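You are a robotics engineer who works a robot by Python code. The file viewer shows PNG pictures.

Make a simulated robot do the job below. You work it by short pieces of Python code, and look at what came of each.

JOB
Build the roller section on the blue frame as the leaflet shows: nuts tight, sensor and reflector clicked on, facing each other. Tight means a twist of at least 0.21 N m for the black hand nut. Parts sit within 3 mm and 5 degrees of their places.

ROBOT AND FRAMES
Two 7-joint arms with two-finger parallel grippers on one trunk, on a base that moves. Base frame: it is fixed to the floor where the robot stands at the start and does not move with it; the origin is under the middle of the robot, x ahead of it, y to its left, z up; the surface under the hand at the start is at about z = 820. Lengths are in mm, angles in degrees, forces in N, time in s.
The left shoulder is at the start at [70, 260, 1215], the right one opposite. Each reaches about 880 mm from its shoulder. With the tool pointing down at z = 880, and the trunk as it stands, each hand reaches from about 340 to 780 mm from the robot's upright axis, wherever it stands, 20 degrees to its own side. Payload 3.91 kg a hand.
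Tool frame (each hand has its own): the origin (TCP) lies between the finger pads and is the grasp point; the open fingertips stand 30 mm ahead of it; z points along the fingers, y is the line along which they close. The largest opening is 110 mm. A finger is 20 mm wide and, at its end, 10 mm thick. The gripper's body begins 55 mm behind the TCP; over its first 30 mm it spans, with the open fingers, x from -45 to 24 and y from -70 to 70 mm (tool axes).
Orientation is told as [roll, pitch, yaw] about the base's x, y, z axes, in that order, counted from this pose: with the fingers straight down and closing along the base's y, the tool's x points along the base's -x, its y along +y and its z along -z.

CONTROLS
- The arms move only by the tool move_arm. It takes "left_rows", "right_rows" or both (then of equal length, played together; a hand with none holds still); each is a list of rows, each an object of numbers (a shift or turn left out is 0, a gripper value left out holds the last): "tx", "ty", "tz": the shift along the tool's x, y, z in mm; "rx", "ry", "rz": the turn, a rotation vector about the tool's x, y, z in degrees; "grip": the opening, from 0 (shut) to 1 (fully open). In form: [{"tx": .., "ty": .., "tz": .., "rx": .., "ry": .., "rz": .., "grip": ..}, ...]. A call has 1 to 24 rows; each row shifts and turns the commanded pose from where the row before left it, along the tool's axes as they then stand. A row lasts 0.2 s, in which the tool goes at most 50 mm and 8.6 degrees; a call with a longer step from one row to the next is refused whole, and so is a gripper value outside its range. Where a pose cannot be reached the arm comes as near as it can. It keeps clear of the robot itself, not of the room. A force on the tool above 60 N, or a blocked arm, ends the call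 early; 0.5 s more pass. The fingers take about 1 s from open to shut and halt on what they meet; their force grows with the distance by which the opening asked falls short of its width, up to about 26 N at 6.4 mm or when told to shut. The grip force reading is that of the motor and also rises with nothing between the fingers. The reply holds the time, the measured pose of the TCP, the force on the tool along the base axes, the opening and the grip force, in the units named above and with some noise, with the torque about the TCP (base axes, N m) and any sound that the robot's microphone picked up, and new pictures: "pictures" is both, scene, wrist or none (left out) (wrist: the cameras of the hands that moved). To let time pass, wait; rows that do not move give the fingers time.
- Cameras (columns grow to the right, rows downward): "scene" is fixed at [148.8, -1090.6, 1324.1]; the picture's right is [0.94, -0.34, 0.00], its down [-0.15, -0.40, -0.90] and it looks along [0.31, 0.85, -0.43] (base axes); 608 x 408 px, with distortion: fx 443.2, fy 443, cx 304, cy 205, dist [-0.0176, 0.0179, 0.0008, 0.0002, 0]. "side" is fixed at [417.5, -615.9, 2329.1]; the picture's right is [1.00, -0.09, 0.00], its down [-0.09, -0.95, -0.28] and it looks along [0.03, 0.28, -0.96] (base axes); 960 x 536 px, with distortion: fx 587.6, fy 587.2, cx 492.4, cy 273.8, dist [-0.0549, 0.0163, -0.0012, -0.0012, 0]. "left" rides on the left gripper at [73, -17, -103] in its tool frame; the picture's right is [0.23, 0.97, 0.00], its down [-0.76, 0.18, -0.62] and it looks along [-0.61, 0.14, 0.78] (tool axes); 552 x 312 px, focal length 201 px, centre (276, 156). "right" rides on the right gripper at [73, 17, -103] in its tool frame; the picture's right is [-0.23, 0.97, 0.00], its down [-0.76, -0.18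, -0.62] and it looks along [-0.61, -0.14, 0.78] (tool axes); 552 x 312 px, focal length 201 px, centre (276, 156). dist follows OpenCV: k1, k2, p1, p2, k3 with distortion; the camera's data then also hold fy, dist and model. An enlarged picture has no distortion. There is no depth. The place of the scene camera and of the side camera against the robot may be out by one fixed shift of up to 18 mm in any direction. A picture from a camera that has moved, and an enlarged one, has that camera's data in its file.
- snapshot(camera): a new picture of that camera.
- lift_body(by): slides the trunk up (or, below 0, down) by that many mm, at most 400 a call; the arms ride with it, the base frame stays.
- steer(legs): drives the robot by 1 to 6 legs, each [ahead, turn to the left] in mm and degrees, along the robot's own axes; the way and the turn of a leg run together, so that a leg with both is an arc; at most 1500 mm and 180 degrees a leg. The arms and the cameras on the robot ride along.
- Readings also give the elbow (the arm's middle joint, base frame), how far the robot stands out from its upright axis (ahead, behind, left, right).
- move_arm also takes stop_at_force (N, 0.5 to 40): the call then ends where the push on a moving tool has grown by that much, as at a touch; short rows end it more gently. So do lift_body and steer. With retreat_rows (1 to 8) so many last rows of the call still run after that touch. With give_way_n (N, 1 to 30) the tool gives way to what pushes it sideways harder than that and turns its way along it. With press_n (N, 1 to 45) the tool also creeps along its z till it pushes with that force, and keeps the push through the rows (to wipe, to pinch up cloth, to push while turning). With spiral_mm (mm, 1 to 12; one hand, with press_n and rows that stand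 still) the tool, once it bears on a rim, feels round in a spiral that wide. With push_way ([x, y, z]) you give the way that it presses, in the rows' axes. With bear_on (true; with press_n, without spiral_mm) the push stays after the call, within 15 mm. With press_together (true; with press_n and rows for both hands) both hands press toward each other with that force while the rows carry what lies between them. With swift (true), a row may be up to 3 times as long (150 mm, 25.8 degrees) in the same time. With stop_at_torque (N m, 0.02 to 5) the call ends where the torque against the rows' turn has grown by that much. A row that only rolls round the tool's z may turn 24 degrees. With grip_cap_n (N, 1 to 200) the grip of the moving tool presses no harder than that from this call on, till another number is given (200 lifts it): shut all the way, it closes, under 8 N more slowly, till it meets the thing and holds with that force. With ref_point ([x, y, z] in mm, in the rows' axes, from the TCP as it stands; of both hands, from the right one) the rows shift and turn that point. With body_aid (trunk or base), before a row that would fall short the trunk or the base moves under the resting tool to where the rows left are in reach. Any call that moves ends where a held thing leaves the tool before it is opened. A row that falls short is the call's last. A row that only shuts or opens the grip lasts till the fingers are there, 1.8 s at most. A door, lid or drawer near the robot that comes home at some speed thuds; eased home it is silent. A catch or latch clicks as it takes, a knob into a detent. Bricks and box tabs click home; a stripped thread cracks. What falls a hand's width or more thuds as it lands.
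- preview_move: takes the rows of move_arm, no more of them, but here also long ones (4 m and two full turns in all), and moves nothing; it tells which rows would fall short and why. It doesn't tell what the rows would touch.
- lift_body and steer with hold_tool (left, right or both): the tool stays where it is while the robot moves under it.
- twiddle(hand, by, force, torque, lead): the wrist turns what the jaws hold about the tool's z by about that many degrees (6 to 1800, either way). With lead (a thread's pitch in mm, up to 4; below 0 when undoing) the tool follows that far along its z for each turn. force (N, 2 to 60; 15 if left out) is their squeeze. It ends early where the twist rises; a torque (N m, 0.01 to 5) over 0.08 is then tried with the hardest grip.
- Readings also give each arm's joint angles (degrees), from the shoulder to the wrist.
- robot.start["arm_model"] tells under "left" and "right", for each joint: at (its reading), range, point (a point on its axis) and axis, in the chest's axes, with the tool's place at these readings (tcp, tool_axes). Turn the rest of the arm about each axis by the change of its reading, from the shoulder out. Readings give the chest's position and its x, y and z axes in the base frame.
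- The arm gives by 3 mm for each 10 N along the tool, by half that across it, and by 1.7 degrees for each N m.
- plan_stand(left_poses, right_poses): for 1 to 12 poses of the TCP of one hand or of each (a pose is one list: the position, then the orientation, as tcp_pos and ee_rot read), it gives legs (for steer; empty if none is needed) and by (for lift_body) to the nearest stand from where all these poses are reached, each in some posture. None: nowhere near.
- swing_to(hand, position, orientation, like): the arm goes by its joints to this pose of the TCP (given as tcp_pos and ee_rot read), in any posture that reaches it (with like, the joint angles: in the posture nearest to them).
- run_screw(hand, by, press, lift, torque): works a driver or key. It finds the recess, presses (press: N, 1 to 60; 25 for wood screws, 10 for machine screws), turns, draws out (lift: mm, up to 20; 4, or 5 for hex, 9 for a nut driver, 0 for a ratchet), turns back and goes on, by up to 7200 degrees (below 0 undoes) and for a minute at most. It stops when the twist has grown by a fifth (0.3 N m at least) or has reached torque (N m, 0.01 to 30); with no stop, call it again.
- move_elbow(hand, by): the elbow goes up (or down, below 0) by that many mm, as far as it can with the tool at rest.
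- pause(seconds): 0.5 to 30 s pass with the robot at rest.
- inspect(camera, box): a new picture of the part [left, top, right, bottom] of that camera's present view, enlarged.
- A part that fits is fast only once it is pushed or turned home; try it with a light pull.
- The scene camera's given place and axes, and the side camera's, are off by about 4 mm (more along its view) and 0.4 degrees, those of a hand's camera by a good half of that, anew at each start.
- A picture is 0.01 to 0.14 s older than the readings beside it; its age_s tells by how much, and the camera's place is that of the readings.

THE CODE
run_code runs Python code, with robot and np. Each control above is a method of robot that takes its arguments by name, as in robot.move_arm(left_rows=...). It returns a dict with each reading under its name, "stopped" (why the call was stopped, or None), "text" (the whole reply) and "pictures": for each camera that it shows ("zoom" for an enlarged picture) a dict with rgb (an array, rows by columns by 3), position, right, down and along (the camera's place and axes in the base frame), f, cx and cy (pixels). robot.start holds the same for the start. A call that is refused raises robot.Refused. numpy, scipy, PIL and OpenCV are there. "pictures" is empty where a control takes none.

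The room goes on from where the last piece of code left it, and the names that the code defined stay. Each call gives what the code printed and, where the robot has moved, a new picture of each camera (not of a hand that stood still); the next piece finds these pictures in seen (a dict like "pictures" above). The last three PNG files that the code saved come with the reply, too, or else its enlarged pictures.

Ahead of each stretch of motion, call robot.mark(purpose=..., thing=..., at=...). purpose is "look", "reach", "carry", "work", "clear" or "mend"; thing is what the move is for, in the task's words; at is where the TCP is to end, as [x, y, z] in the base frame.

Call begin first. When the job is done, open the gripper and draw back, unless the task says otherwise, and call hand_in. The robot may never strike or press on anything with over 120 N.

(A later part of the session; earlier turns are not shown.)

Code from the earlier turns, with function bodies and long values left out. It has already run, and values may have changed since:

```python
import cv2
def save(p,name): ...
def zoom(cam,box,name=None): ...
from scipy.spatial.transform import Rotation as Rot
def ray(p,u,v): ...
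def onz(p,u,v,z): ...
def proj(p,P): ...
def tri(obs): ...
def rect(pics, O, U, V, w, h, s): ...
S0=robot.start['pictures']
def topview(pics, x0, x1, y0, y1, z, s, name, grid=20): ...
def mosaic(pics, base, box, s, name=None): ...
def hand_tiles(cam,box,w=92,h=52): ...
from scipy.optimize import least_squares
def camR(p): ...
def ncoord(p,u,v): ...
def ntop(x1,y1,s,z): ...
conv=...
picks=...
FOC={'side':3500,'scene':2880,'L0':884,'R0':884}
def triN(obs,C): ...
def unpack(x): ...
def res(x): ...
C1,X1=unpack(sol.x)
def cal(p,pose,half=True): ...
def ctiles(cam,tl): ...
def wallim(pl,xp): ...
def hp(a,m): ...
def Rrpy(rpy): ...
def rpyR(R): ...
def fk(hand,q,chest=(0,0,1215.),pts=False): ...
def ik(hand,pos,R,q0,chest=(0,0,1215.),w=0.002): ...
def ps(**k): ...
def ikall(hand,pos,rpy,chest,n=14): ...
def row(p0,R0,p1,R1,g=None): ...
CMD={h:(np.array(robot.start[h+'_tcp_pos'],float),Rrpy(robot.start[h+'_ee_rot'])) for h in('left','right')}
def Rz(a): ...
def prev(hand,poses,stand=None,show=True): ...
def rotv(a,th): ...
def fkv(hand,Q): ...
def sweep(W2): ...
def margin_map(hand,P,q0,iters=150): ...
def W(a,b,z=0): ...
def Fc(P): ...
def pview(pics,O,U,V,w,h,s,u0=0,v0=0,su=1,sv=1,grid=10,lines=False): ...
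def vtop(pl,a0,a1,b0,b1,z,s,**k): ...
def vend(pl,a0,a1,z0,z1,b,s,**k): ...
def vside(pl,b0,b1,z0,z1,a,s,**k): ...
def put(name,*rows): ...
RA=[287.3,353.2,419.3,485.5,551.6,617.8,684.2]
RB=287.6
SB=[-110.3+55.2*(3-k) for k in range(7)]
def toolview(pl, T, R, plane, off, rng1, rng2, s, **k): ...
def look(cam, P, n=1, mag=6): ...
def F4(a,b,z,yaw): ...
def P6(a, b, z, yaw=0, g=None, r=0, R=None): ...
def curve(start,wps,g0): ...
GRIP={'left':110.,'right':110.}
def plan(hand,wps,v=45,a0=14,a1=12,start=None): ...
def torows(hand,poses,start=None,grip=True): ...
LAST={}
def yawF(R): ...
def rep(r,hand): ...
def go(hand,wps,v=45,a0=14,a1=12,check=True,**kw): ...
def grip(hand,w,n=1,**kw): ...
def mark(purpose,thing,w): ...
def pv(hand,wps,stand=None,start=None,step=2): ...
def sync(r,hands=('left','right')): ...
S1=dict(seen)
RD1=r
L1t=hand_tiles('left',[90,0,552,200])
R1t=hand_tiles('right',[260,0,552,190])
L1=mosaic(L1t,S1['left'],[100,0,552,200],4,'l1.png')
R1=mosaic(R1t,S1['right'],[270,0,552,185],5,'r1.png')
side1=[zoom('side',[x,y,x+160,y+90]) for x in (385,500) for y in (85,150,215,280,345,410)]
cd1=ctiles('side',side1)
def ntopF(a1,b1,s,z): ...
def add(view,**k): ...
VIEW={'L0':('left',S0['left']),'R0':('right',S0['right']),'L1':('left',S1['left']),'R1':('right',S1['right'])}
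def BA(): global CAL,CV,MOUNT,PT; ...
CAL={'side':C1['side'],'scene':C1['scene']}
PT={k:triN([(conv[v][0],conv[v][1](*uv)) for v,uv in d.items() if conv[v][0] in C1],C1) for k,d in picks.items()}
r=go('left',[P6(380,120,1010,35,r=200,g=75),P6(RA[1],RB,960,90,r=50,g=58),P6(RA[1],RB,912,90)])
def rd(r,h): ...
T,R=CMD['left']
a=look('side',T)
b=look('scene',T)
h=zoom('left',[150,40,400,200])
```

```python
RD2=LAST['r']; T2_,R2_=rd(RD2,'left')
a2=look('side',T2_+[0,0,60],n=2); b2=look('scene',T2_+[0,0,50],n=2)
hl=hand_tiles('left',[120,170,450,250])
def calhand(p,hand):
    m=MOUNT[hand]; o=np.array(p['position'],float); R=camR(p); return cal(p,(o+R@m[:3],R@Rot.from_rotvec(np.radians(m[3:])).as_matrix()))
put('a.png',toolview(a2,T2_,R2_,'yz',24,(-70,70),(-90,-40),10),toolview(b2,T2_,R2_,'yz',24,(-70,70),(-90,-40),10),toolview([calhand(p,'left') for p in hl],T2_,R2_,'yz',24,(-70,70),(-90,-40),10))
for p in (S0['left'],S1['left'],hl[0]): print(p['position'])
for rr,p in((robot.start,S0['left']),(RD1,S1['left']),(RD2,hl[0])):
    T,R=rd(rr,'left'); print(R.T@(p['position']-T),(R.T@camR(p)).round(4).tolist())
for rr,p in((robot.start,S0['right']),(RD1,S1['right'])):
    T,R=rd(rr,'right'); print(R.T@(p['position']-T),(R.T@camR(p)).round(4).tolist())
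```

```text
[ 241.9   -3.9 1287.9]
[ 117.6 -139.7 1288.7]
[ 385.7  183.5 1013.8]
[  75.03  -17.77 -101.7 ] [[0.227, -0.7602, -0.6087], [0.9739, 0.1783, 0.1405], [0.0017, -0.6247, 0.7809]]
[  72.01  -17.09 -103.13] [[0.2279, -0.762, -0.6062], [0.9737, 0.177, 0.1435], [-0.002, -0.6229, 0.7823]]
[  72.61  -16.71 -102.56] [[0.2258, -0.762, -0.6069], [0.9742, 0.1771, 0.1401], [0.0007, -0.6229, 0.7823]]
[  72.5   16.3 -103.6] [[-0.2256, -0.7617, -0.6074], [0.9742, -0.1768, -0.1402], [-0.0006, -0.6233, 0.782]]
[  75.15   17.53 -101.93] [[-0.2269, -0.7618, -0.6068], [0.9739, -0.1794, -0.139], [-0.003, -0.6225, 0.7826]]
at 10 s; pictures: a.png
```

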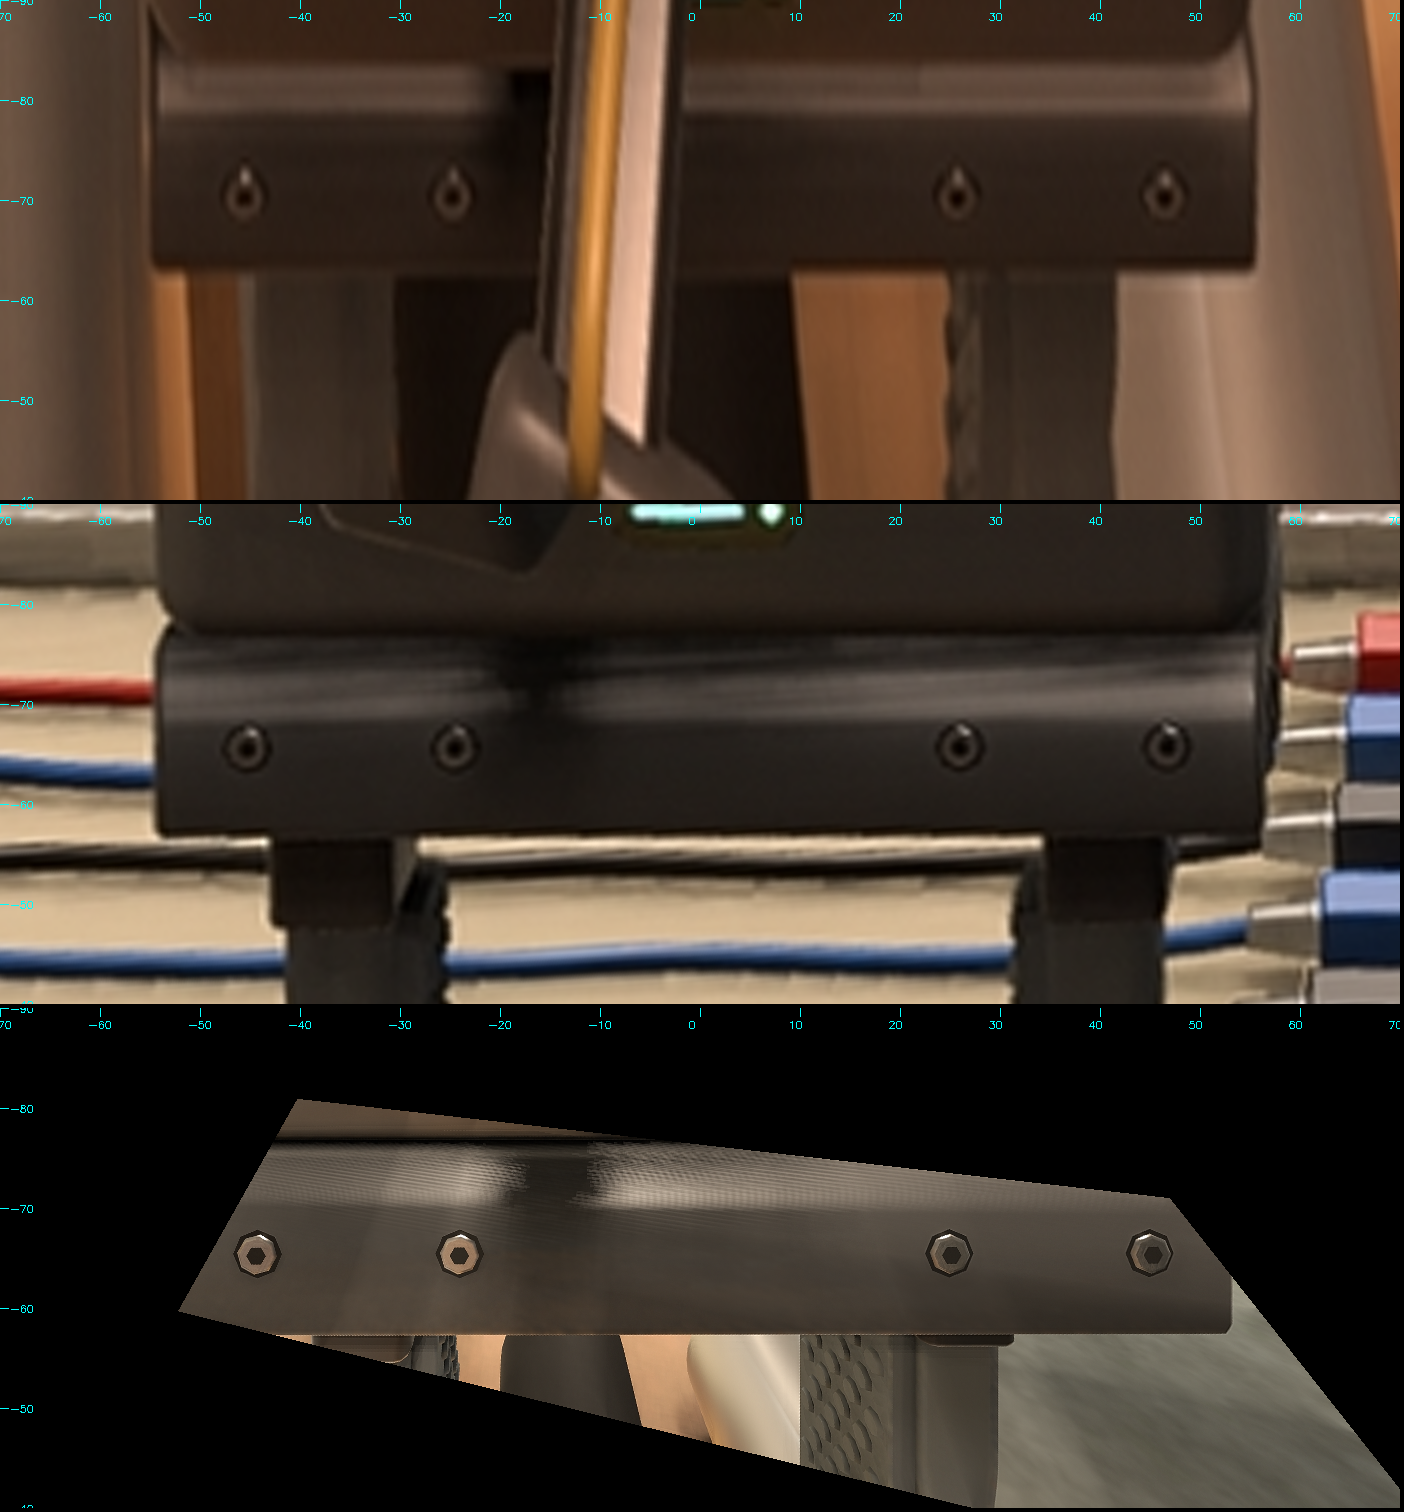

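```python
NOM={}
for h,sg in(('left',1),('right',-1)):
    Rm=np.mean([rd(rr,h)[1].T@camR(S[h]) for rr,S in((robot.start,S0),(RD1,S1))],0)
    NOM[h]=Rm
# symmetric nominal mount
Mi=np.diag([1,-1,1.]); Rl=(NOM['left']+Mi@NOM['right']@np.diag([-1,1,1.]))/2
al=np.array([-73,17,103.])+0; print(Rl.round(4))
u,_,vt=np.linalg.svd(Rl); Rl=u@vt
NOM={'left':(np.array([73,-17,-103.]),Rl),'right':(np.array([73,17,-103.]),Mi@Rl@np.diag([-1,1,1.]))}
def tcpcam(p,h):
    R=camR(p)@NOM[h][1].T; return np.array(p['position'])-R@NOM[h][0],R
for p,h in((S0['left'],'left'),(S0['right'],'right'),(S1['left'],'left'),(S1['right'],'right'),(hl[0],'left')):
    T,R=tcpcam(p,h); print(T,rpyR(R))
def nfrom(cam,P,pose=None):
    o,R=pose or C1[cam]; q=R.T@(P-o); return q[:2]/q[2]
HOBS=[] # (view of the hand pose, camera, hand point, normalised coords)
VIEW['L2']=('left',hl[0])
hp_=calhand(hl[0],'left'); hpose=(hp_['position'],camR(hp_))
for cam,L in(('side',[(244,197),(452,197),(957,196),(1164,196)]),('scene',[(247,244),(455,243),(960,242),(1167,242)]),('L2',[(257,246),(459,246),(949,245),(1150,245)])):
    for i,(u,v) in enumerate(L):
        HOBS.append(('L2',cam,('f',i),nfrom(cam,T2_+R2_@[24,u/10-70,v/10-90],hpose if cam=='L2' else None)))
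for vw,cam,(T,R),L in(('R0','scene',rd(robot.start,'right'),[(196,360),(252,360)]),('L0','scene',rd(robot.start,'left'),[(221,355),(277,355)]),('L0','side',rd(robot.start,'left'),[(239,422),(295,422)])):
    for i,(u,v) in enumerate(L): HOBS.append((vw,cam,('c',i,110),nfrom(cam,T+R@[u/5-50,-65,v/5-120])))
for vw,cam,(T,R),u,v in(('R0','scene',rd(robot.start,'right'),245,749),('L0','scene',rd(robot.start,'left'),258,746)):
    HOBS.append((vw,cam,('t',110),nfrom(cam,T+R@[u/5-50,-65,v/5-120])))
def hpoint(k,H):
    if k[0]=='f': return np.array([H[0],[-H[1],-H[2],H[2],H[1]][k[1]],H[3]])
    if k[0]=='c': return np.array([H[4]*(2*k[1]-1),-(k[2]/2+H[5]),H[6]])
    if k[0]=='t': return np.array([0,-(k[1]/2+7),30.])
H0=np.array([22.5,45.8,25.1,-65,5.5,22,-49.])
def BA(sn=.6):
    global PT,CAL,MOUNT,CV,HP,FS
    obs=[(n,conv[k][0],conv[k][1](*uv)) for n,d in picks.items() for k,uv in d.items() if (n,k)!=('sp1','R1')]
    nm=list(picks); vs=list(VIEW); n0=27+6*len(vs)
    base={k:(np.array(p['position'],float),camR(p)) for k,p in[('side',S0['side']),('scene',S0['scene'])]+[(k,v[1]) for k,v in VIEW.items()]}
    rv=lambda d:Rot.from_rotvec(np.radians(d)).as_matrix()
    def un(x):
        C={};M={'left':x[15:21],'right':x[21:27]};TC={}
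        for i,k in enumerate(('side','scene')):
            d=x[3+6*i:9+6*i]; C[k]=(base[k][0]+x[:3]+d[:3],rv(d[3:])@base[k][1])
        for i,k in enumerate(vs):
            d=x[27+6*i:33+6*i]; h=VIEW[k][0]; m=M[h]; o,R=base[k]; o=o+d[:3]; R=rv(d[3:])@R
            C[k]=(o+R@m[:3],R@rv(m[3:])); Rt=R@NOM[h][1].T; TC[k]=(o-Rt@NOM[h][0],Rt)
        return C,M,TC,H0+x[n0:n0+7],x[n0+7:].reshape(-1,3)
    def f(x):
        C,M,TC,H,X=un(x); r=[]
        for m,c,n in obs:
            o,R=C[c]; q=R.T@(X[nm.index(m)]-o); r+=list((q[:2]/q[2]-n)*FOC.get(c,850)/.7)
        for vw,c,k,n in HOBS:
            o,R=C[c]; T,Rt=TC[vw]; q=R.T@(T+Rt@hpoint(k,H)-o); r+=list((q[:2]/q[2]-n)*FOC.get(c,500)/.7*(np.array([.1,1]) if k[0]=='t' else 1))
        sg=np.r_[[10]*3,[3]*3,[.25]*3,[3]*3,[.25]*3,[1.5]*3,[.15]*3,[1.5]*3,[.15]*3,([sn]*3+[.05]*3)*len(vs),[.7,1,1,2,1,1,2]]
        return np.r_[r,x[:len(sg)]/sg]
    X0=np.array([triN([(c,n) for m,c,n in obs if m==k],base) for k in nm])
    s=least_squares(f,np.r_[np.zeros(n0+7),X0.ravel()],loss='soft_l1',f_scale=2)
    CV,MOUNT,TC,HP,X=un(s.x); PT=dict(zip(nm,X)); CAL={k:CV[k] for k in('side','scene')}
    print('cost',s.cost,s.x[:3],HP);print(s.x[3:n0].reshape(-1,6))
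    allo=[(m,c) for m,c,n in obs]+[(k,c) for vw,c,k,n in HOBS]
    print('big',[(m,c,np.round(s.fun[2*i:2*i+2],1).tolist()) for i,(m,c) in enumerate(allo) if np.abs(s.fun[2*i:2*i+2]).max()>2.2])
    for k in('sFL','sNL','sFR','sNR','pF','pN','ax2','ax6','n1','n4','sp1','sp4','h1L','h1R'): print(k,Fc(PT[k]))
BA()
```

```text
[[ 0.23 -0.76 -0.61]
 [ 0.97  0.18  0.14]
 [ 0.   -0.62  0.78]]
[ 315.06   13.19 1185.03] [-0.03 -0.11  0.11]
[ 411.81 -480.03 1170.  ] [-0.01  0.    0.07]
[ 187.85 -166.16 1185.79] [  0.15  -0.03 -33.94]
[ -10.7  -626.83 1168.95] [  0.04   0.03 -34.  ]
[374.71 257.67 910.82] [ 0.2   0.03 85.04]
cost 70.48727177815287 [-3.41 -1.72 -4.72] [ 23.04  46.    25.24 -64.71   5.5   18.94 -49.72]
[[ 0.94 -1.23 -3.01  0.31 -0.25  0.07]
 [-1.25  1.07  2.46 -0.08 -0.33  0.45]
 [-2.62 -0.1   1.81  0.05 -0.03 -0.07]
 [-0.37  1.1  -0.79  0.02  0.03 -0.05]
 [ 0.8   0.91  0.08  0.   -0.02 -0.05]
 [-0.78 -0.22 -0.4  -0.    0.02  0.  ]
 [-0.84  0.13  0.04 -0.    0.03  0.08]
 [ 0.38 -0.35  0.17 -0.01 -0.01 -0.  ]
 [ 0.34 -0.29  0.11 -0.   -0.   -0.  ]]
big [('cFLo', 'scene', [-2.4, 0.5]), ('ax7', 'side', [-0.9, -2.3])]
sFL [535.49  38.81 936.31]
sNL [279.37  38.68 936.26]
sFR [ 535.32 -262.23  936.53]
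sNR [ 279.23 -261.89  936.34]
pF [ 540.14 -350.36  878.7 ]
pN [ 274.4  -350.19  878.23]
ax2 [354.11 168.38 848.66]
ax6 [617.86 168.84 849.1 ]
n1 [ 331.63 -486.82  841.91]
n4 [ 517.79 -611.85  842.32]
sp1 [ 485.27 -486.45  863.46]
sp4 [ 327.66 -594.35  862.95]
h1L [609.39  79.99 836.88]
h1R [ 613.81 -220.33  837.15]
at 10 s; pictures: none, as the robot has not moved
```

```python
PT1={k:triN([(conv[v][0],conv[v][1](*uv)) for v,uv in d.items() if conv[v][0] in C1],C1) for k,d in picks.items()}
ks=[k for k in PT if k not in('y2L',)]; A_=np.array([np.r_[Fc(PT1[k])[:2],1] for k in ks]); B_=np.array([Fc(PT[k])-Fc(PT1[k]) for k in ks])
co=np.linalg.lstsq(A_,B_,rcond=None)[0]; print(np.abs(A_@co-B_).std(0))
def c12(a,b,z): return np.array([a,b,z])+np.array([a,b,1])@co
RK=[c12(a,287.6,848) for a in RA]; SL=[c12(406.55,b,863.6) for b in SB]; print(np.array(RK),np.array(SL),c12(406,-110,819.6))
def est(hand,rebase=True,r=None):
    r=r or LAST['r']; p=robot.snapshot(camera=hand)['pictures'][hand]
    T1,R1=tcpcam(p,hand); T0,R0=rd(r,hand)
    T=(T0+T1)/2; R=Rot.from_matrix([R0,R1]).mean().as_matrix()
    print('  est',Fc(T),yawF(R),'cam-read',Fc(T1-T0),'est-cmd',Fc(T-CMD[hand][0]),yawF(R)-yawF(CMD[hand][1]))
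    if rebase: CMD[hand]=(T,R)
    return T,R
CMD['left']=(np.array([375.05,257.38,911.0]),Rrpy([0.2,0,85.06]))
a,b,z=RK[1]
r=go('left',[P6(a,b,897,90,r=8),P6(a,b,z+22,90)],v=20,a0=10,a1=8); est('left',False)
r=grip('left',35)
est('left',False)
```

```text
[0.05 0.11 0.14]
[[288.46 284.83 847.85]
 [354.12 284.77 848.06]
 [419.98 284.71 848.28]
 [485.94 284.64 848.49]
 [551.81 284.58 848.71]
 [617.77 284.52 848.92]
 [683.93 284.46 849.14]] [[ 407.32   53.26  864.09]
 [ 407.33   -1.74  864.15]
 [ 407.34  -56.74  864.21]
 [ 407.35 -111.74  864.27]
 [ 407.36 -166.74  864.33]
 [ 407.37 -221.74  864.39]
 [ 407.38 -276.74  864.46]] [ 406.8  -111.44  820.27]
left t 11.7 at [354.29 285.57 869.9 ] rot [-0.2   0.1  90.07] err [ 0.17  0.8  -0.16] F [-0.3, -0.2, 1.1] M [0.0, 0.01, 0.01] w 58.1 0.2 q [56.5, 71.9, -121.3, 110.8, -29.7, -28.4, -125.6] chest z 1412.8
   ["left joints allow a turn about the tool's z of: [50.0, -300.0]"]
  est [354.72 285.01 870.13] [-0.21  0.12 90.08] cam-read [ 0.86 -1.12  0.47] est-cmd [0.6  0.24 0.07] [-0.21  0.12  0.08]
left t 12.9 at [354.18 285.66 869.9 ] rot [-0.3   0.1  90.27] err [ 0.06  0.89 -0.16] F [-0.1, 0.7, 0.7] M [-0.38, -0.01, -0.01] w 42.8 25.8 q [56.5, 71.9, -121.3, 110.8, -29.7, -28.3, -125.4] chest z 1412.8
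   ['left_mean force: [-0.31, 0.12, 0.63]', 'right_mean force: [-0.21, 0.05, 0.18]', "left joints allow a turn about the tool's z of: [50.0, -300.0]"]
  est [354.61 285.15 870.14] [-0.24  0.12 90.22] cam-read [ 0.85 -1.03  0.48] est-cmd [0.49 0.38 0.08] [-0.24  0.12  0.22]
at 13 s; pictures: scene, left, side
```

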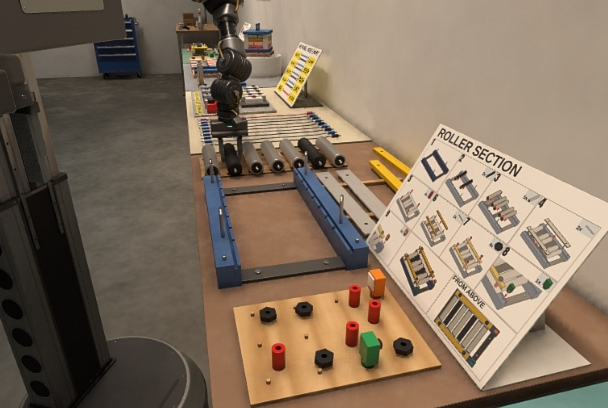

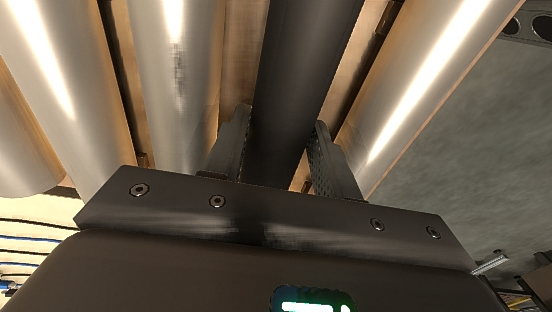

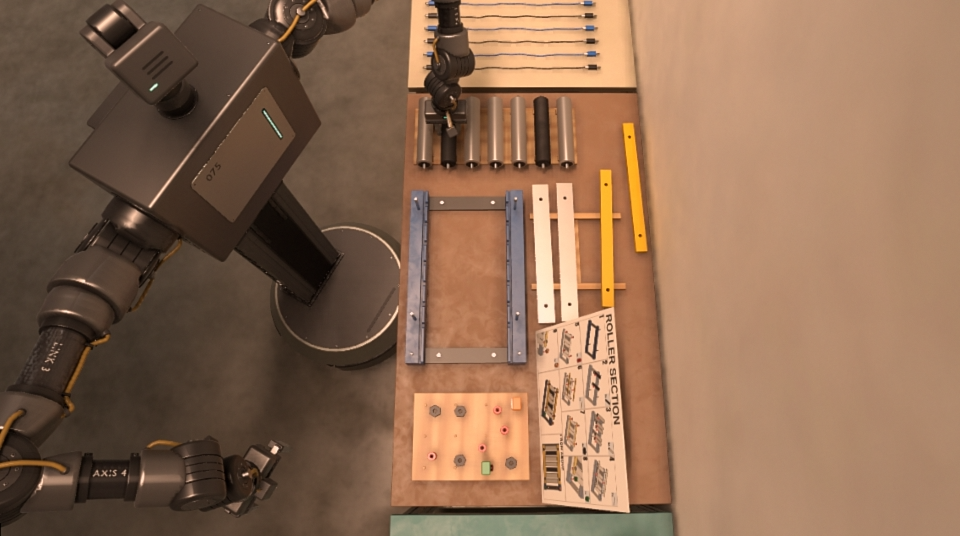

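```python
def carry_roller(k,s,hov=20):
    a,b,z=RK[k]; A,B,Z=SL[s]
    am=max(a,400)*.5+215
    return [P6(a,b,960,90,r=45),P6(am,175,1000,55,r=90),P6(A,B,1000,0,r=55),P6(A,B,Z+22+hov,0)]
mark('carry','black roller',P6(*(SL[1]+[0,0,22])))
r=go('left',carry_roller(1,1)); T,R=est('left',False)
def chk_roller(s,z,name='a.png'):
    A,B,Z=SL[s]
    pl=look('side',[W(A-100,B,z),W(A+100,B,z)]); ps_=look('scene',[W(A-100,B,z),W(A+100,B,z)])
    put(name,[vtop(pl,A-135,A-85,B-35,B+35,z,9,grid=5),vtop(pl,A+85,A+135,B-35,B+35,z,9,grid=5)],[vend(ps_,A-135,A-75,z-35,z+30,B,9,grid=5),vend(ps_,A+75,A+135,z-35,z+30,B,9,grid=5)])
chk_roller(1,T[2]-22)
```

```text
left t 17.6 at [408.92  -3.29 907.4 ] rot [-0.1   0.    0.37] err [ 1.59 -1.55  1.25] F [0.4, 0.1, -3.3] M [-0.01, 0.01, 0.01] w 42.9 26.1 q [76.9, 29.6, -124.3, 100.9, -51.3, -18.4, -172.3] chest z 1414.2
   ["left joints allow a turn about the tool's z of: [0.0, -350.0]"]
  est [408.46  -3.41 907.85] [-0.08  0.07  0.38] cam-read [-0.92 -0.24  0.91] est-cmd [ 1.14 -1.67  1.7 ] [-0.08  0.07  0.38]
at 18 s; pictures: scene, left, side, a.png
```

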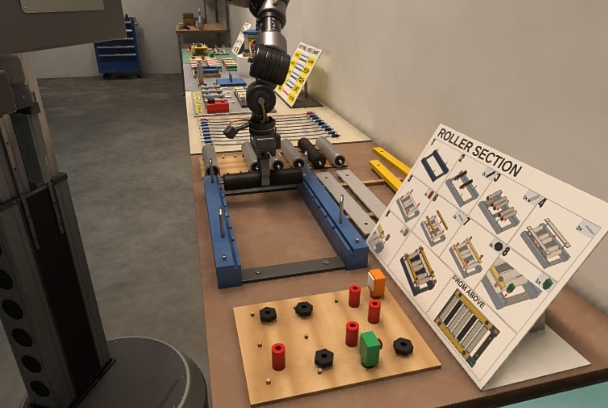

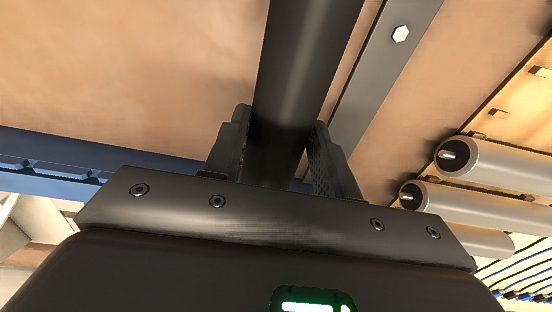

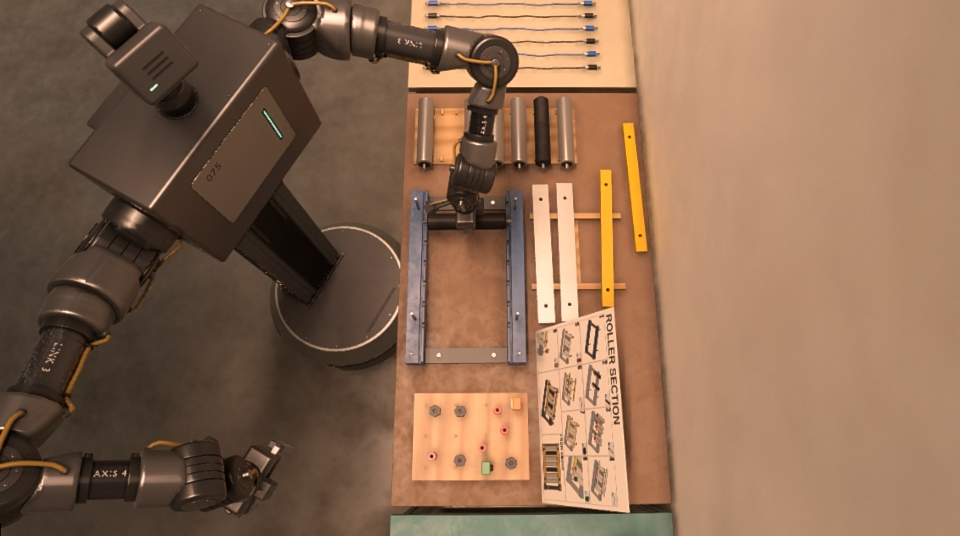

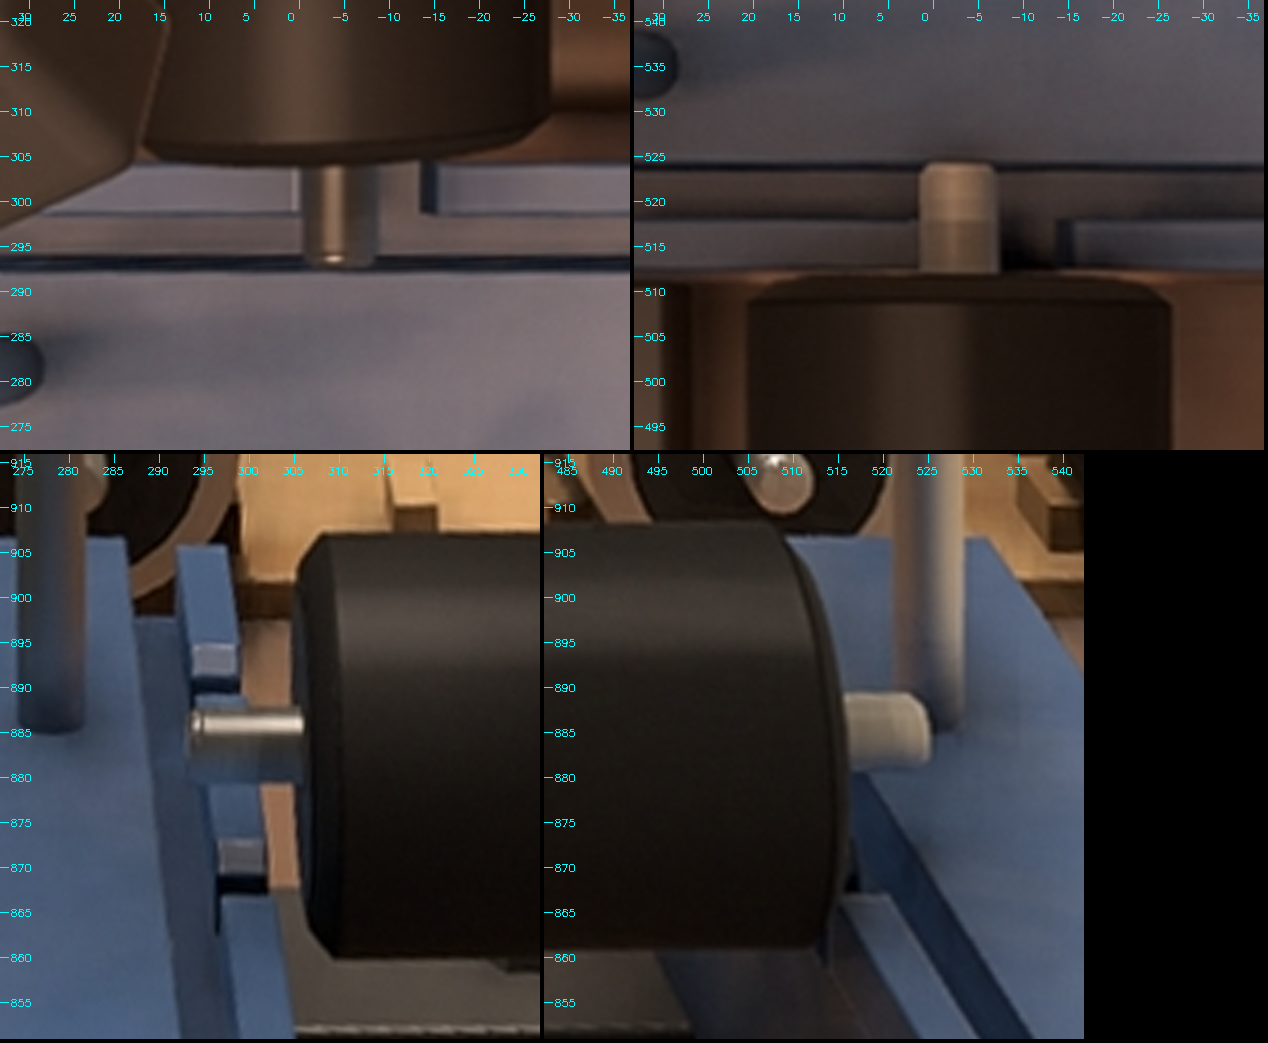

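```python
CMD['left']=(W(408.6,-3.9,907.3),CMD['left'][1])
A,B,Z=SL[1]
r=go('left',[P6(A,B,900,0,r=4),P6(A,B,Z+22+.7,0)],v=5,a0=5,a1=5,stop_at_force=8); T,R=est('left',False)
chk_roller(1,Z)
```

```text
left t 19.2 at [407.31  -0.92 887.3 ] rot [ 0.1   0.   -0.03] err [-0.02  0.82  0.45] F [-0.5, -0.2, -2.2] M [-0.02, 0.09, -0.03] w 42.9 26.4 q [77.2, 27.3, -130.1, 98.7, -45.6, -17.5, -172.7] chest z 1411.1
   ["left joints allow a turn about the tool's z of: [0.0, -360.0]"]
  est [407.6   -0.75 887.44] [0.11 0.06 0.  ] cam-read [0.58 0.33 0.29] est-cmd [0.27 0.99 0.59] [0.11 0.06 0.  ]
at 19 s; pictures: scene, left, side, a.png
```

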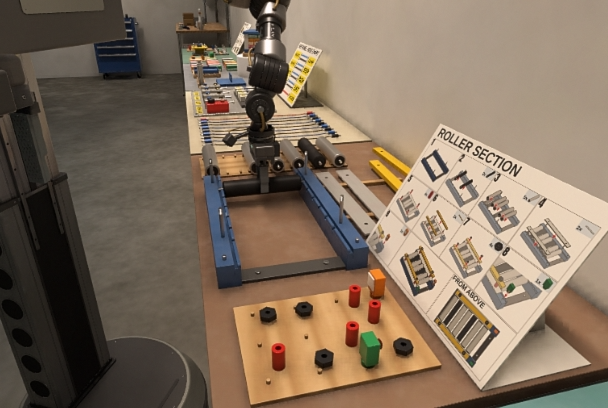

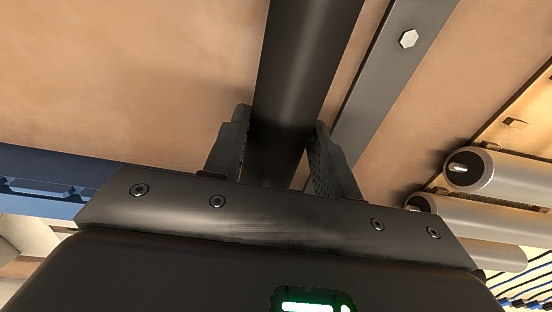

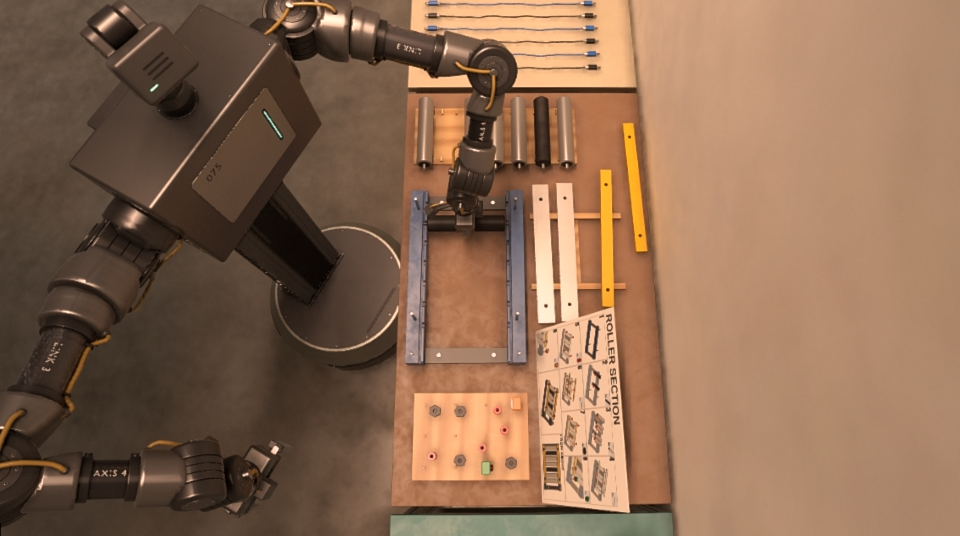

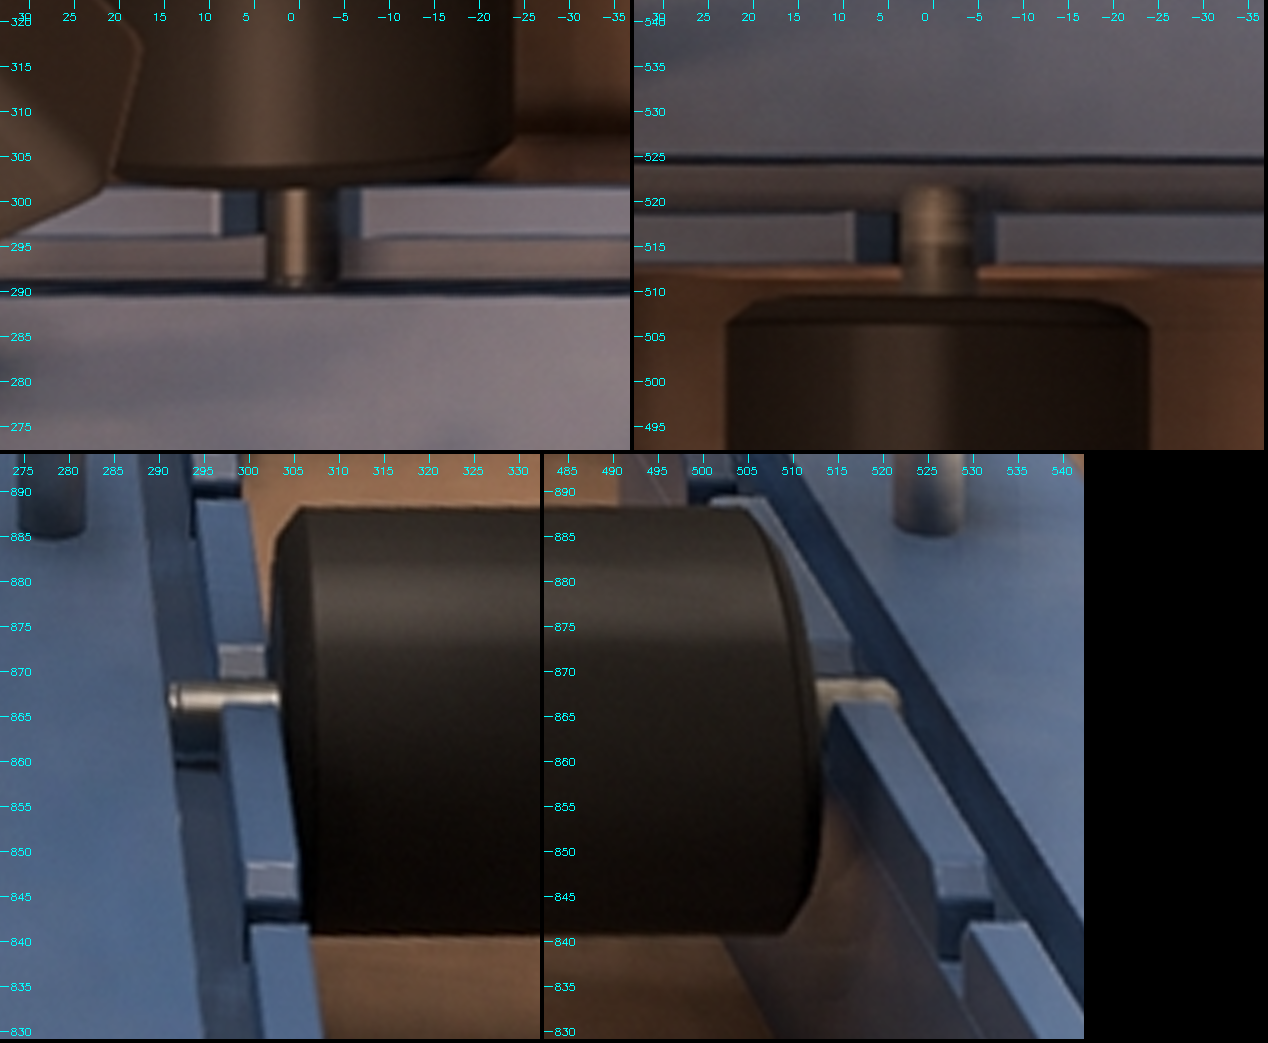

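```python
def go(hand,wps,v=45,a0=14,a1=12,check=True,pre=None,post=None,**kw):
    pr=[]
    if pre is not None: pr=[dict(grip=pre/110.)]; GRIP[hand]=pre
    poses=plan(hand,wps,v,a0,a1)
    po=[] if post is None else [dict(grip=post/110.)]
    rows=pr+torows(hand,poses)+po
    assert len(rows)<=48,len(rows)
    if check:
        t=robot.preview_move(**{hand+'_rows':rows if len(rows)<=24 else torows(hand,poses[::-1][::2][::-1])})['text']
        assert t.startswith('every row'),t
    for i in range(0,len(rows),24):
        r=robot.move_arm(**{hand+'_rows':rows[i:i+24]},**kw)
        if r['stopped']: break
    CMD[hand]=(poses[-1]['p'],poses[-1]['R']); GRIP[hand]=poses[-1]['g'] if post is None else post
    rep(r,hand)
    if r['stopped']: CMD[hand]=rd(r,hand)
    return r
def reach_roller(s,k,yw,w=50):
    A,B,Z=SL[s]; a,b,z=RK[k]
    mark('clear','roller',P6(A,B,940))
    wps=[P6(A,B,935,yw,r=12,g=w),P6(A*.6+a*.4,B*.6+b*.4,985,yw+(90-yw)*.4,r=120,g=58),P6(a,b,960,90,r=45),P6(a,b,z+22,90)]
    return wps
def close_at(hand,P,w,tol=.9):
    T,R=est(hand); d=P['p']-T
    if np.linalg.norm(d)>tol:
        g0=GRIP[hand]; rows=[row(T,R,P['p'],P['R'],g0-3.5),dict(grip=w/110.)]; CMD[hand]=(P['p'],P['R'])
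        r=robot.move_arm(**{hand+'_rows':rows}); GRIP[hand]=w; rep(r,hand)
    else: r=grip(hand,w)
    return r
mark('clear','black roller',P6(*(SL[1]+[0,0,22]))); grip('left',50)
wps=reach_roller(1,5,0); mark('reach','black roller',wps[-1])
r=go('left',wps)
close_at('left',wps[-1],35); est('left',False)
```

```text
left t 20.0 at [407.54  -1.2  887.1 ] rot [ 0.    0.1  -0.03] err [0.21 0.54 0.25] F [-0.4, 0.3, 0.0] M [-0.01, 0.01, 0.01] w 49.6 0.1 q [77.2, 27.3, -130.0, 98.6, -45.6, -17.4, -172.7] chest z 1411.2
   ['left_mean force: [-0.27, -0.12, -0.69]', 'right_mean force: [0.29, 0.14, 0.24]', "left joints allow a turn about the tool's z of: [0.0, -360.0]"]
left t 23.9 at [617.29 286.66 872.6 ] rot [-0.2   0.1  90.17] err [-0.48  2.13  1.68] F [-0.3, -1.2, -0.6] M [0.0, 0.02, 0.02] w 57.7 0.1 q [67.1, 51.6, -119.7, 53.2, -41.8, 13.9, -139.2] chest z 1412.6
   ["left joints allow a turn about the tool's z of: [50.0, -360.0]"]
  est [617.32 286.3  872.84] [-0.12  0.13 90.1 ] cam-read [ 0.06 -0.71  0.48] est-cmd [-0.45  1.78  1.92] [-0.12  0.13  0.1 ]
left t 24.6 at [616.51 286.39 871.8 ] rot [-0.4  -0.3  90.07] err [-1.26  1.86  0.88] F [1.0, 0.8, 2.3] M [-0.04, -0.02, 0.01] w 42.8 21.5 q [67.1, 51.5, -119.7, 53.5, -41.9, 13.1, -138.9] chest z 1412.7
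   ["left joints allow a turn about the tool's z of: [50.0, -360.0]"]
  est [616.82 285.63 872.97] [-0.31 -0.31 90.06] cam-read [ 0.63 -1.52  2.35] est-cmd [-0.95  1.11  2.05] [-0.31 -0.31  0.06]
at 25 s; pictures: scene, left, side
```

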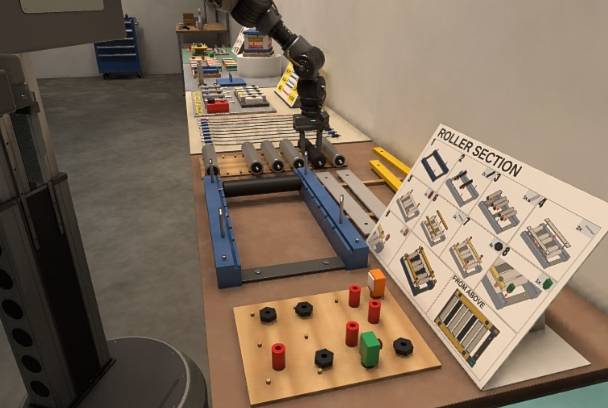

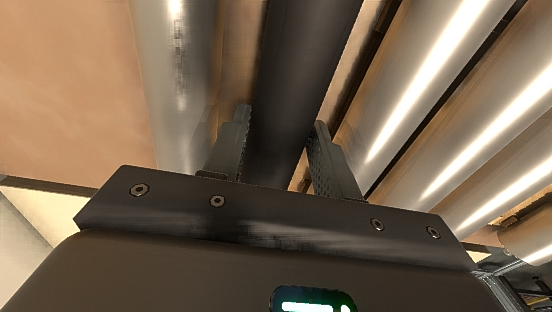

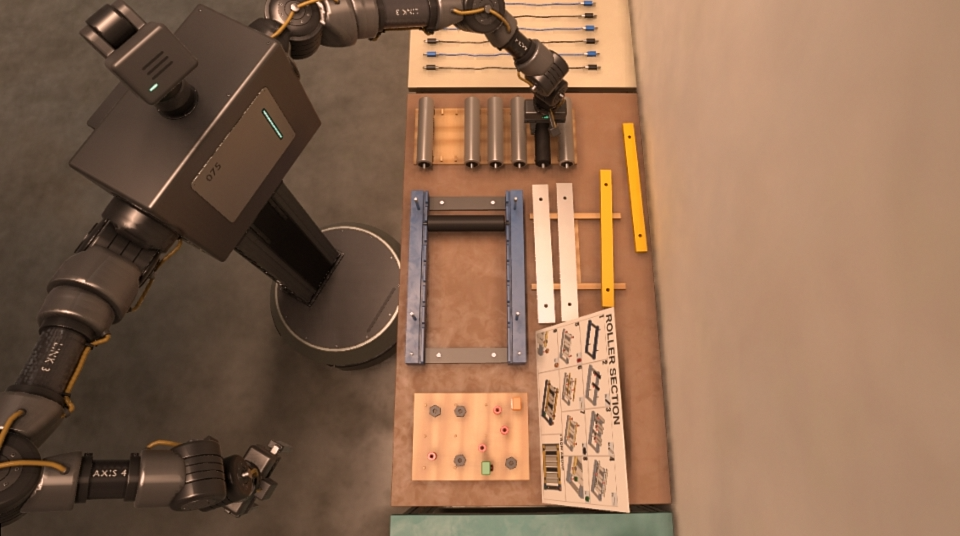

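```python
def carry_roller(k,s,hov=20):
    a,b,z=RK[k]; A,B,Z=SL[s]
    am=max(a,400)*.5+215
    return [P6(a,b,960,90,r=45),P6(am,175,1000,120,r=90),P6(A,B+(25 if s>1 else 0),1000 if s in(0,1,5,6) else 990,180,r=60),P6(A,B,Z+22+hov+22,180,r=15),P6(A,B,Z+22+hov,180)]
mark('carry','black roller',P6(*(SL[4]+[0,0,22])))
r=go('left',carry_roller(5,4)); T,R=est('left',False)
def chk_roller(s,z,name='a.png'):
    A,B,Z=SL[s]
    pl=look('side',[W(A-100,B,z),W(A+100,B,z)]); ps_=look('scene',[W(A-100,B,z),W(A+100,B,z)])
    ims=[[vtop(pl,A-130,A-95,B-30,B+30,z,8,grid=5),vtop(pl,A+95,A+130,B-30,B+30,z,8,grid=5)],[vend(ps_,A-135,A-75,z-28,z+28,B,8,grid=5),vend(ps_,A+75,A+135,z-28,z+28,B,8,grid=5)]]
    for im in ims[0]: cv2.line(im,(240,0),(240,280),(0,255,0),1)
    cv2.line(ims[0][0],(200,int(20.6*8)),(280,int(20.6*8)),(0,255,0),1); cv2.line(ims[0][1],(200,int(14.4*8)),(280,int(14.4*8)),(0,255,0),1)
    for im in ims[1]: cv2.line(im,(0,224),(480,224),(0,255,0),1)
    put(name,*ims)
chk_roller(4,T[2]-23)
```

```text
left t 28.9 at [ 407.3  -170.45  904.3 ] rot [ -0.2    0.   179.87] err [-0.06 -3.72 -2.03] F [-3.9, 1.2, -2.8] M [0.0, -0.02, 0.02] w 42.8 20.8 q [70.7, 8.4, -108.7, 72.6, -64.1, -12.0, 3.4] chest z 1411.3
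   ["left joints allow a turn about the tool's z of: [190.0, -180.0]"]
  est [ 406.75 -169.84  905.69] [ -0.17  -0.05 179.84] cam-read [-1.1   1.22  2.78] est-cmd [-0.61 -3.11 -0.64] [-0.17 -0.05 -0.16]
at 29 s; pictures: scene, left, side, a.png
```

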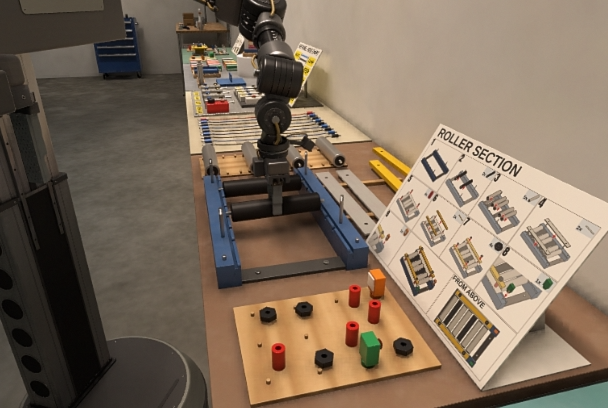

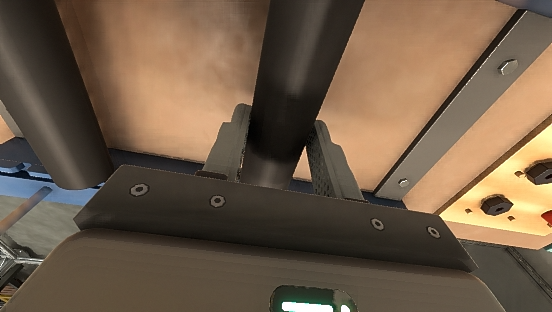

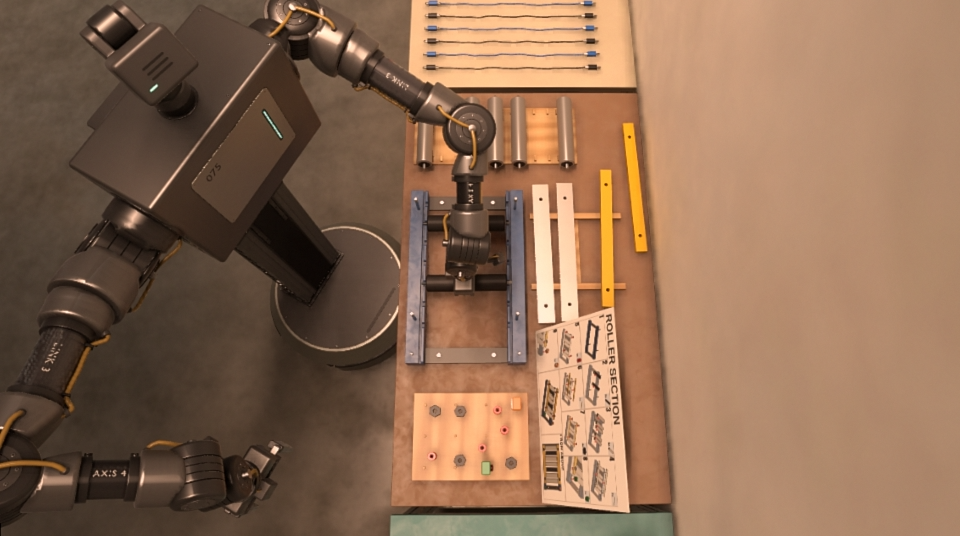

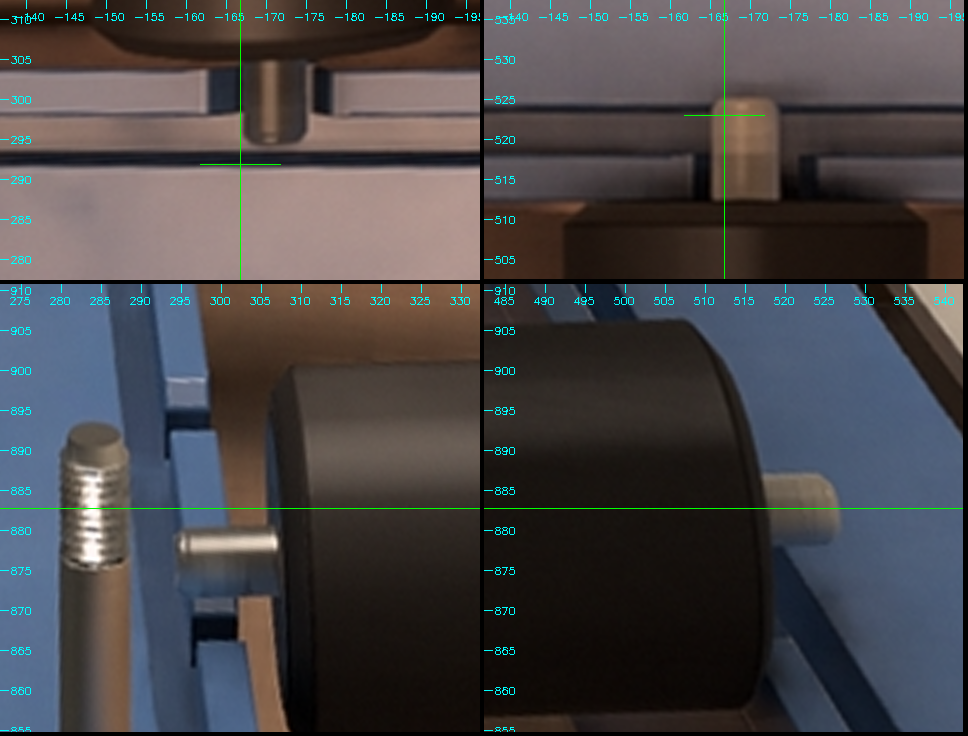

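```python
RF=Rz(-4.97)
def objR(yaw=0,pitch=0,roll=0):
    # in the frame's axes: pitch about b (positive lowers the +a end), roll about a (positive raises the +b end)
    return RF@Rot.from_euler('xyz',[roll,pitch,yaw],degrees=True).as_matrix()
def via(hand,cur,tgt,r=0,g=None):
    (c,Rc),(t,Rt)=cur,tgt; D=Rt@Rc.T; p,R=CMD[hand]
    return dict(p=W(*t)+D@(p-W(*c)),R=D@R,g=g,r=r)
def go(hand,wps,v=45,a0=14,a1=12,check=True,pre=None,post=None,settle=1,**kw):
    pr=[]
    if pre is not None: pr=[dict(grip=pre/110.)]; GRIP[hand]=pre
    poses=plan(hand,wps,v,a0,a1)
    po=[dict(tx=0.)]*settle+([] if post is None else [dict(grip=post/110.)])
    rows=pr+torows(hand,poses)+po
    assert len(rows)<=48,len(rows)
    if check:
        t=robot.preview_move(**{hand+'_rows':rows if len(rows)<=24 else torows(hand,poses[::-1][::2][::-1])})['text']
        assert t.startswith('every row'),t
    if len(rows)==25 and settle and post is None: rows=rows[:24]
    for i in range(0,len(rows),24):
        r=robot.move_arm(**{hand+'_rows':rows[i:i+24]},**kw)
        if r['stopped']: break
    CMD[hand]=(poses[-1]['p'],poses[-1]['R']); GRIP[hand]=poses[-1]['g'] if post is None else post
    rep(r,hand)
    if r['stopped']: CMD[hand]=rd(r,hand)
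    return r
est('left',False); chk_roller(4,881,'b.png')
```

```text
est [ 406.75 -169.84  905.69] [ -0.17  -0.05 179.84] cam-read [-1.1   1.22  2.78] est-cmd [-0.61 -3.11 -0.64] [-0.17 -0.05 -0.16]
at 29 s; pictures: b.png
```

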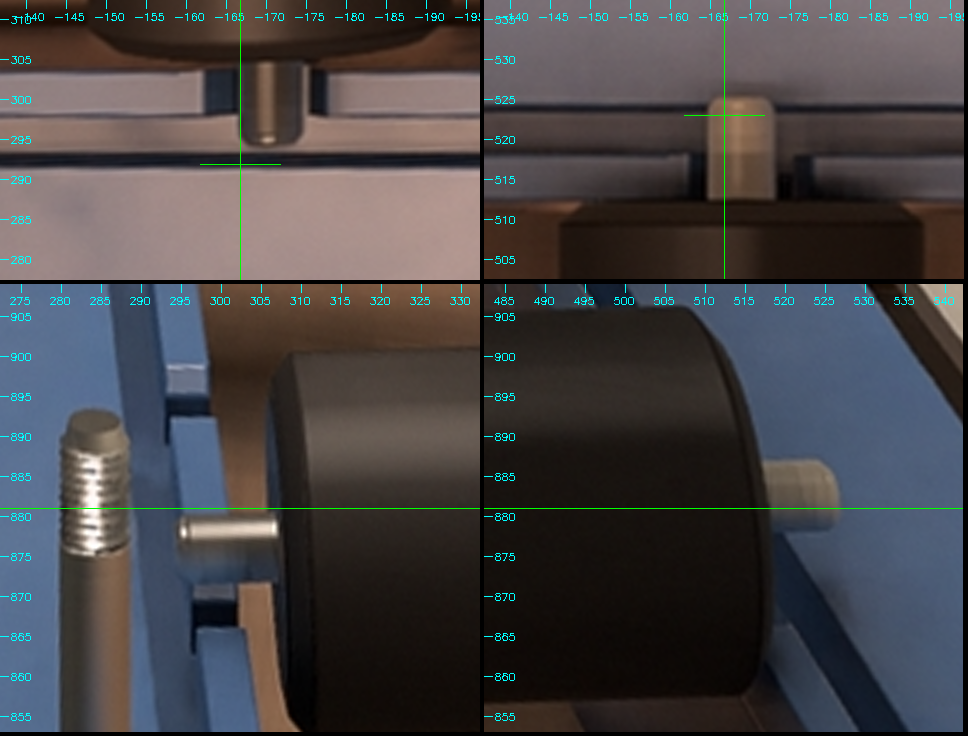

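```python
def seat_roller(s,cur,v=5,dz=.8):
    A,B,Z=SL[s]; zc=cur[0][2]
    wps=[via('left',cur,((A,B,min(zc-2,877)),objR()),r=3),via('left',cur,((A,B,Z+dz),objR()))]
    r=go('left',wps,v=v,a0=5,a1=5,stop_at_force=8); est('left',False); chk_roller(s,Z); return r
r=seat_roller(4,((409.55,-169.7,880.9),objR(0,-1.54)))
```

```text
left t 30.4 at [ 407.13 -166.25  888.9 ] rot [  0.1   -1.7  179.97] err [ 1.29 -2.48 -1.72] F [-0.6, -1.5, -1.1] M [-0.06, 0.0, 0.04] w 42.8 21.1 q [69.0, 8.5, -109.0, 70.0, -62.2, -10.7, 0.8] chest z 1411.3
   ["left joints allow a turn about the tool's z of: [190.0, -190.0]"]
  est [ 407.3  -165.84  889.49] [  0.13  -1.63 179.97] cam-read [0.33 0.83 1.18] est-cmd [ 1.45 -2.06 -1.13] [ 0.13 -0.09 -0.03]
at 30 s; pictures: scene, left, side, a.png
```

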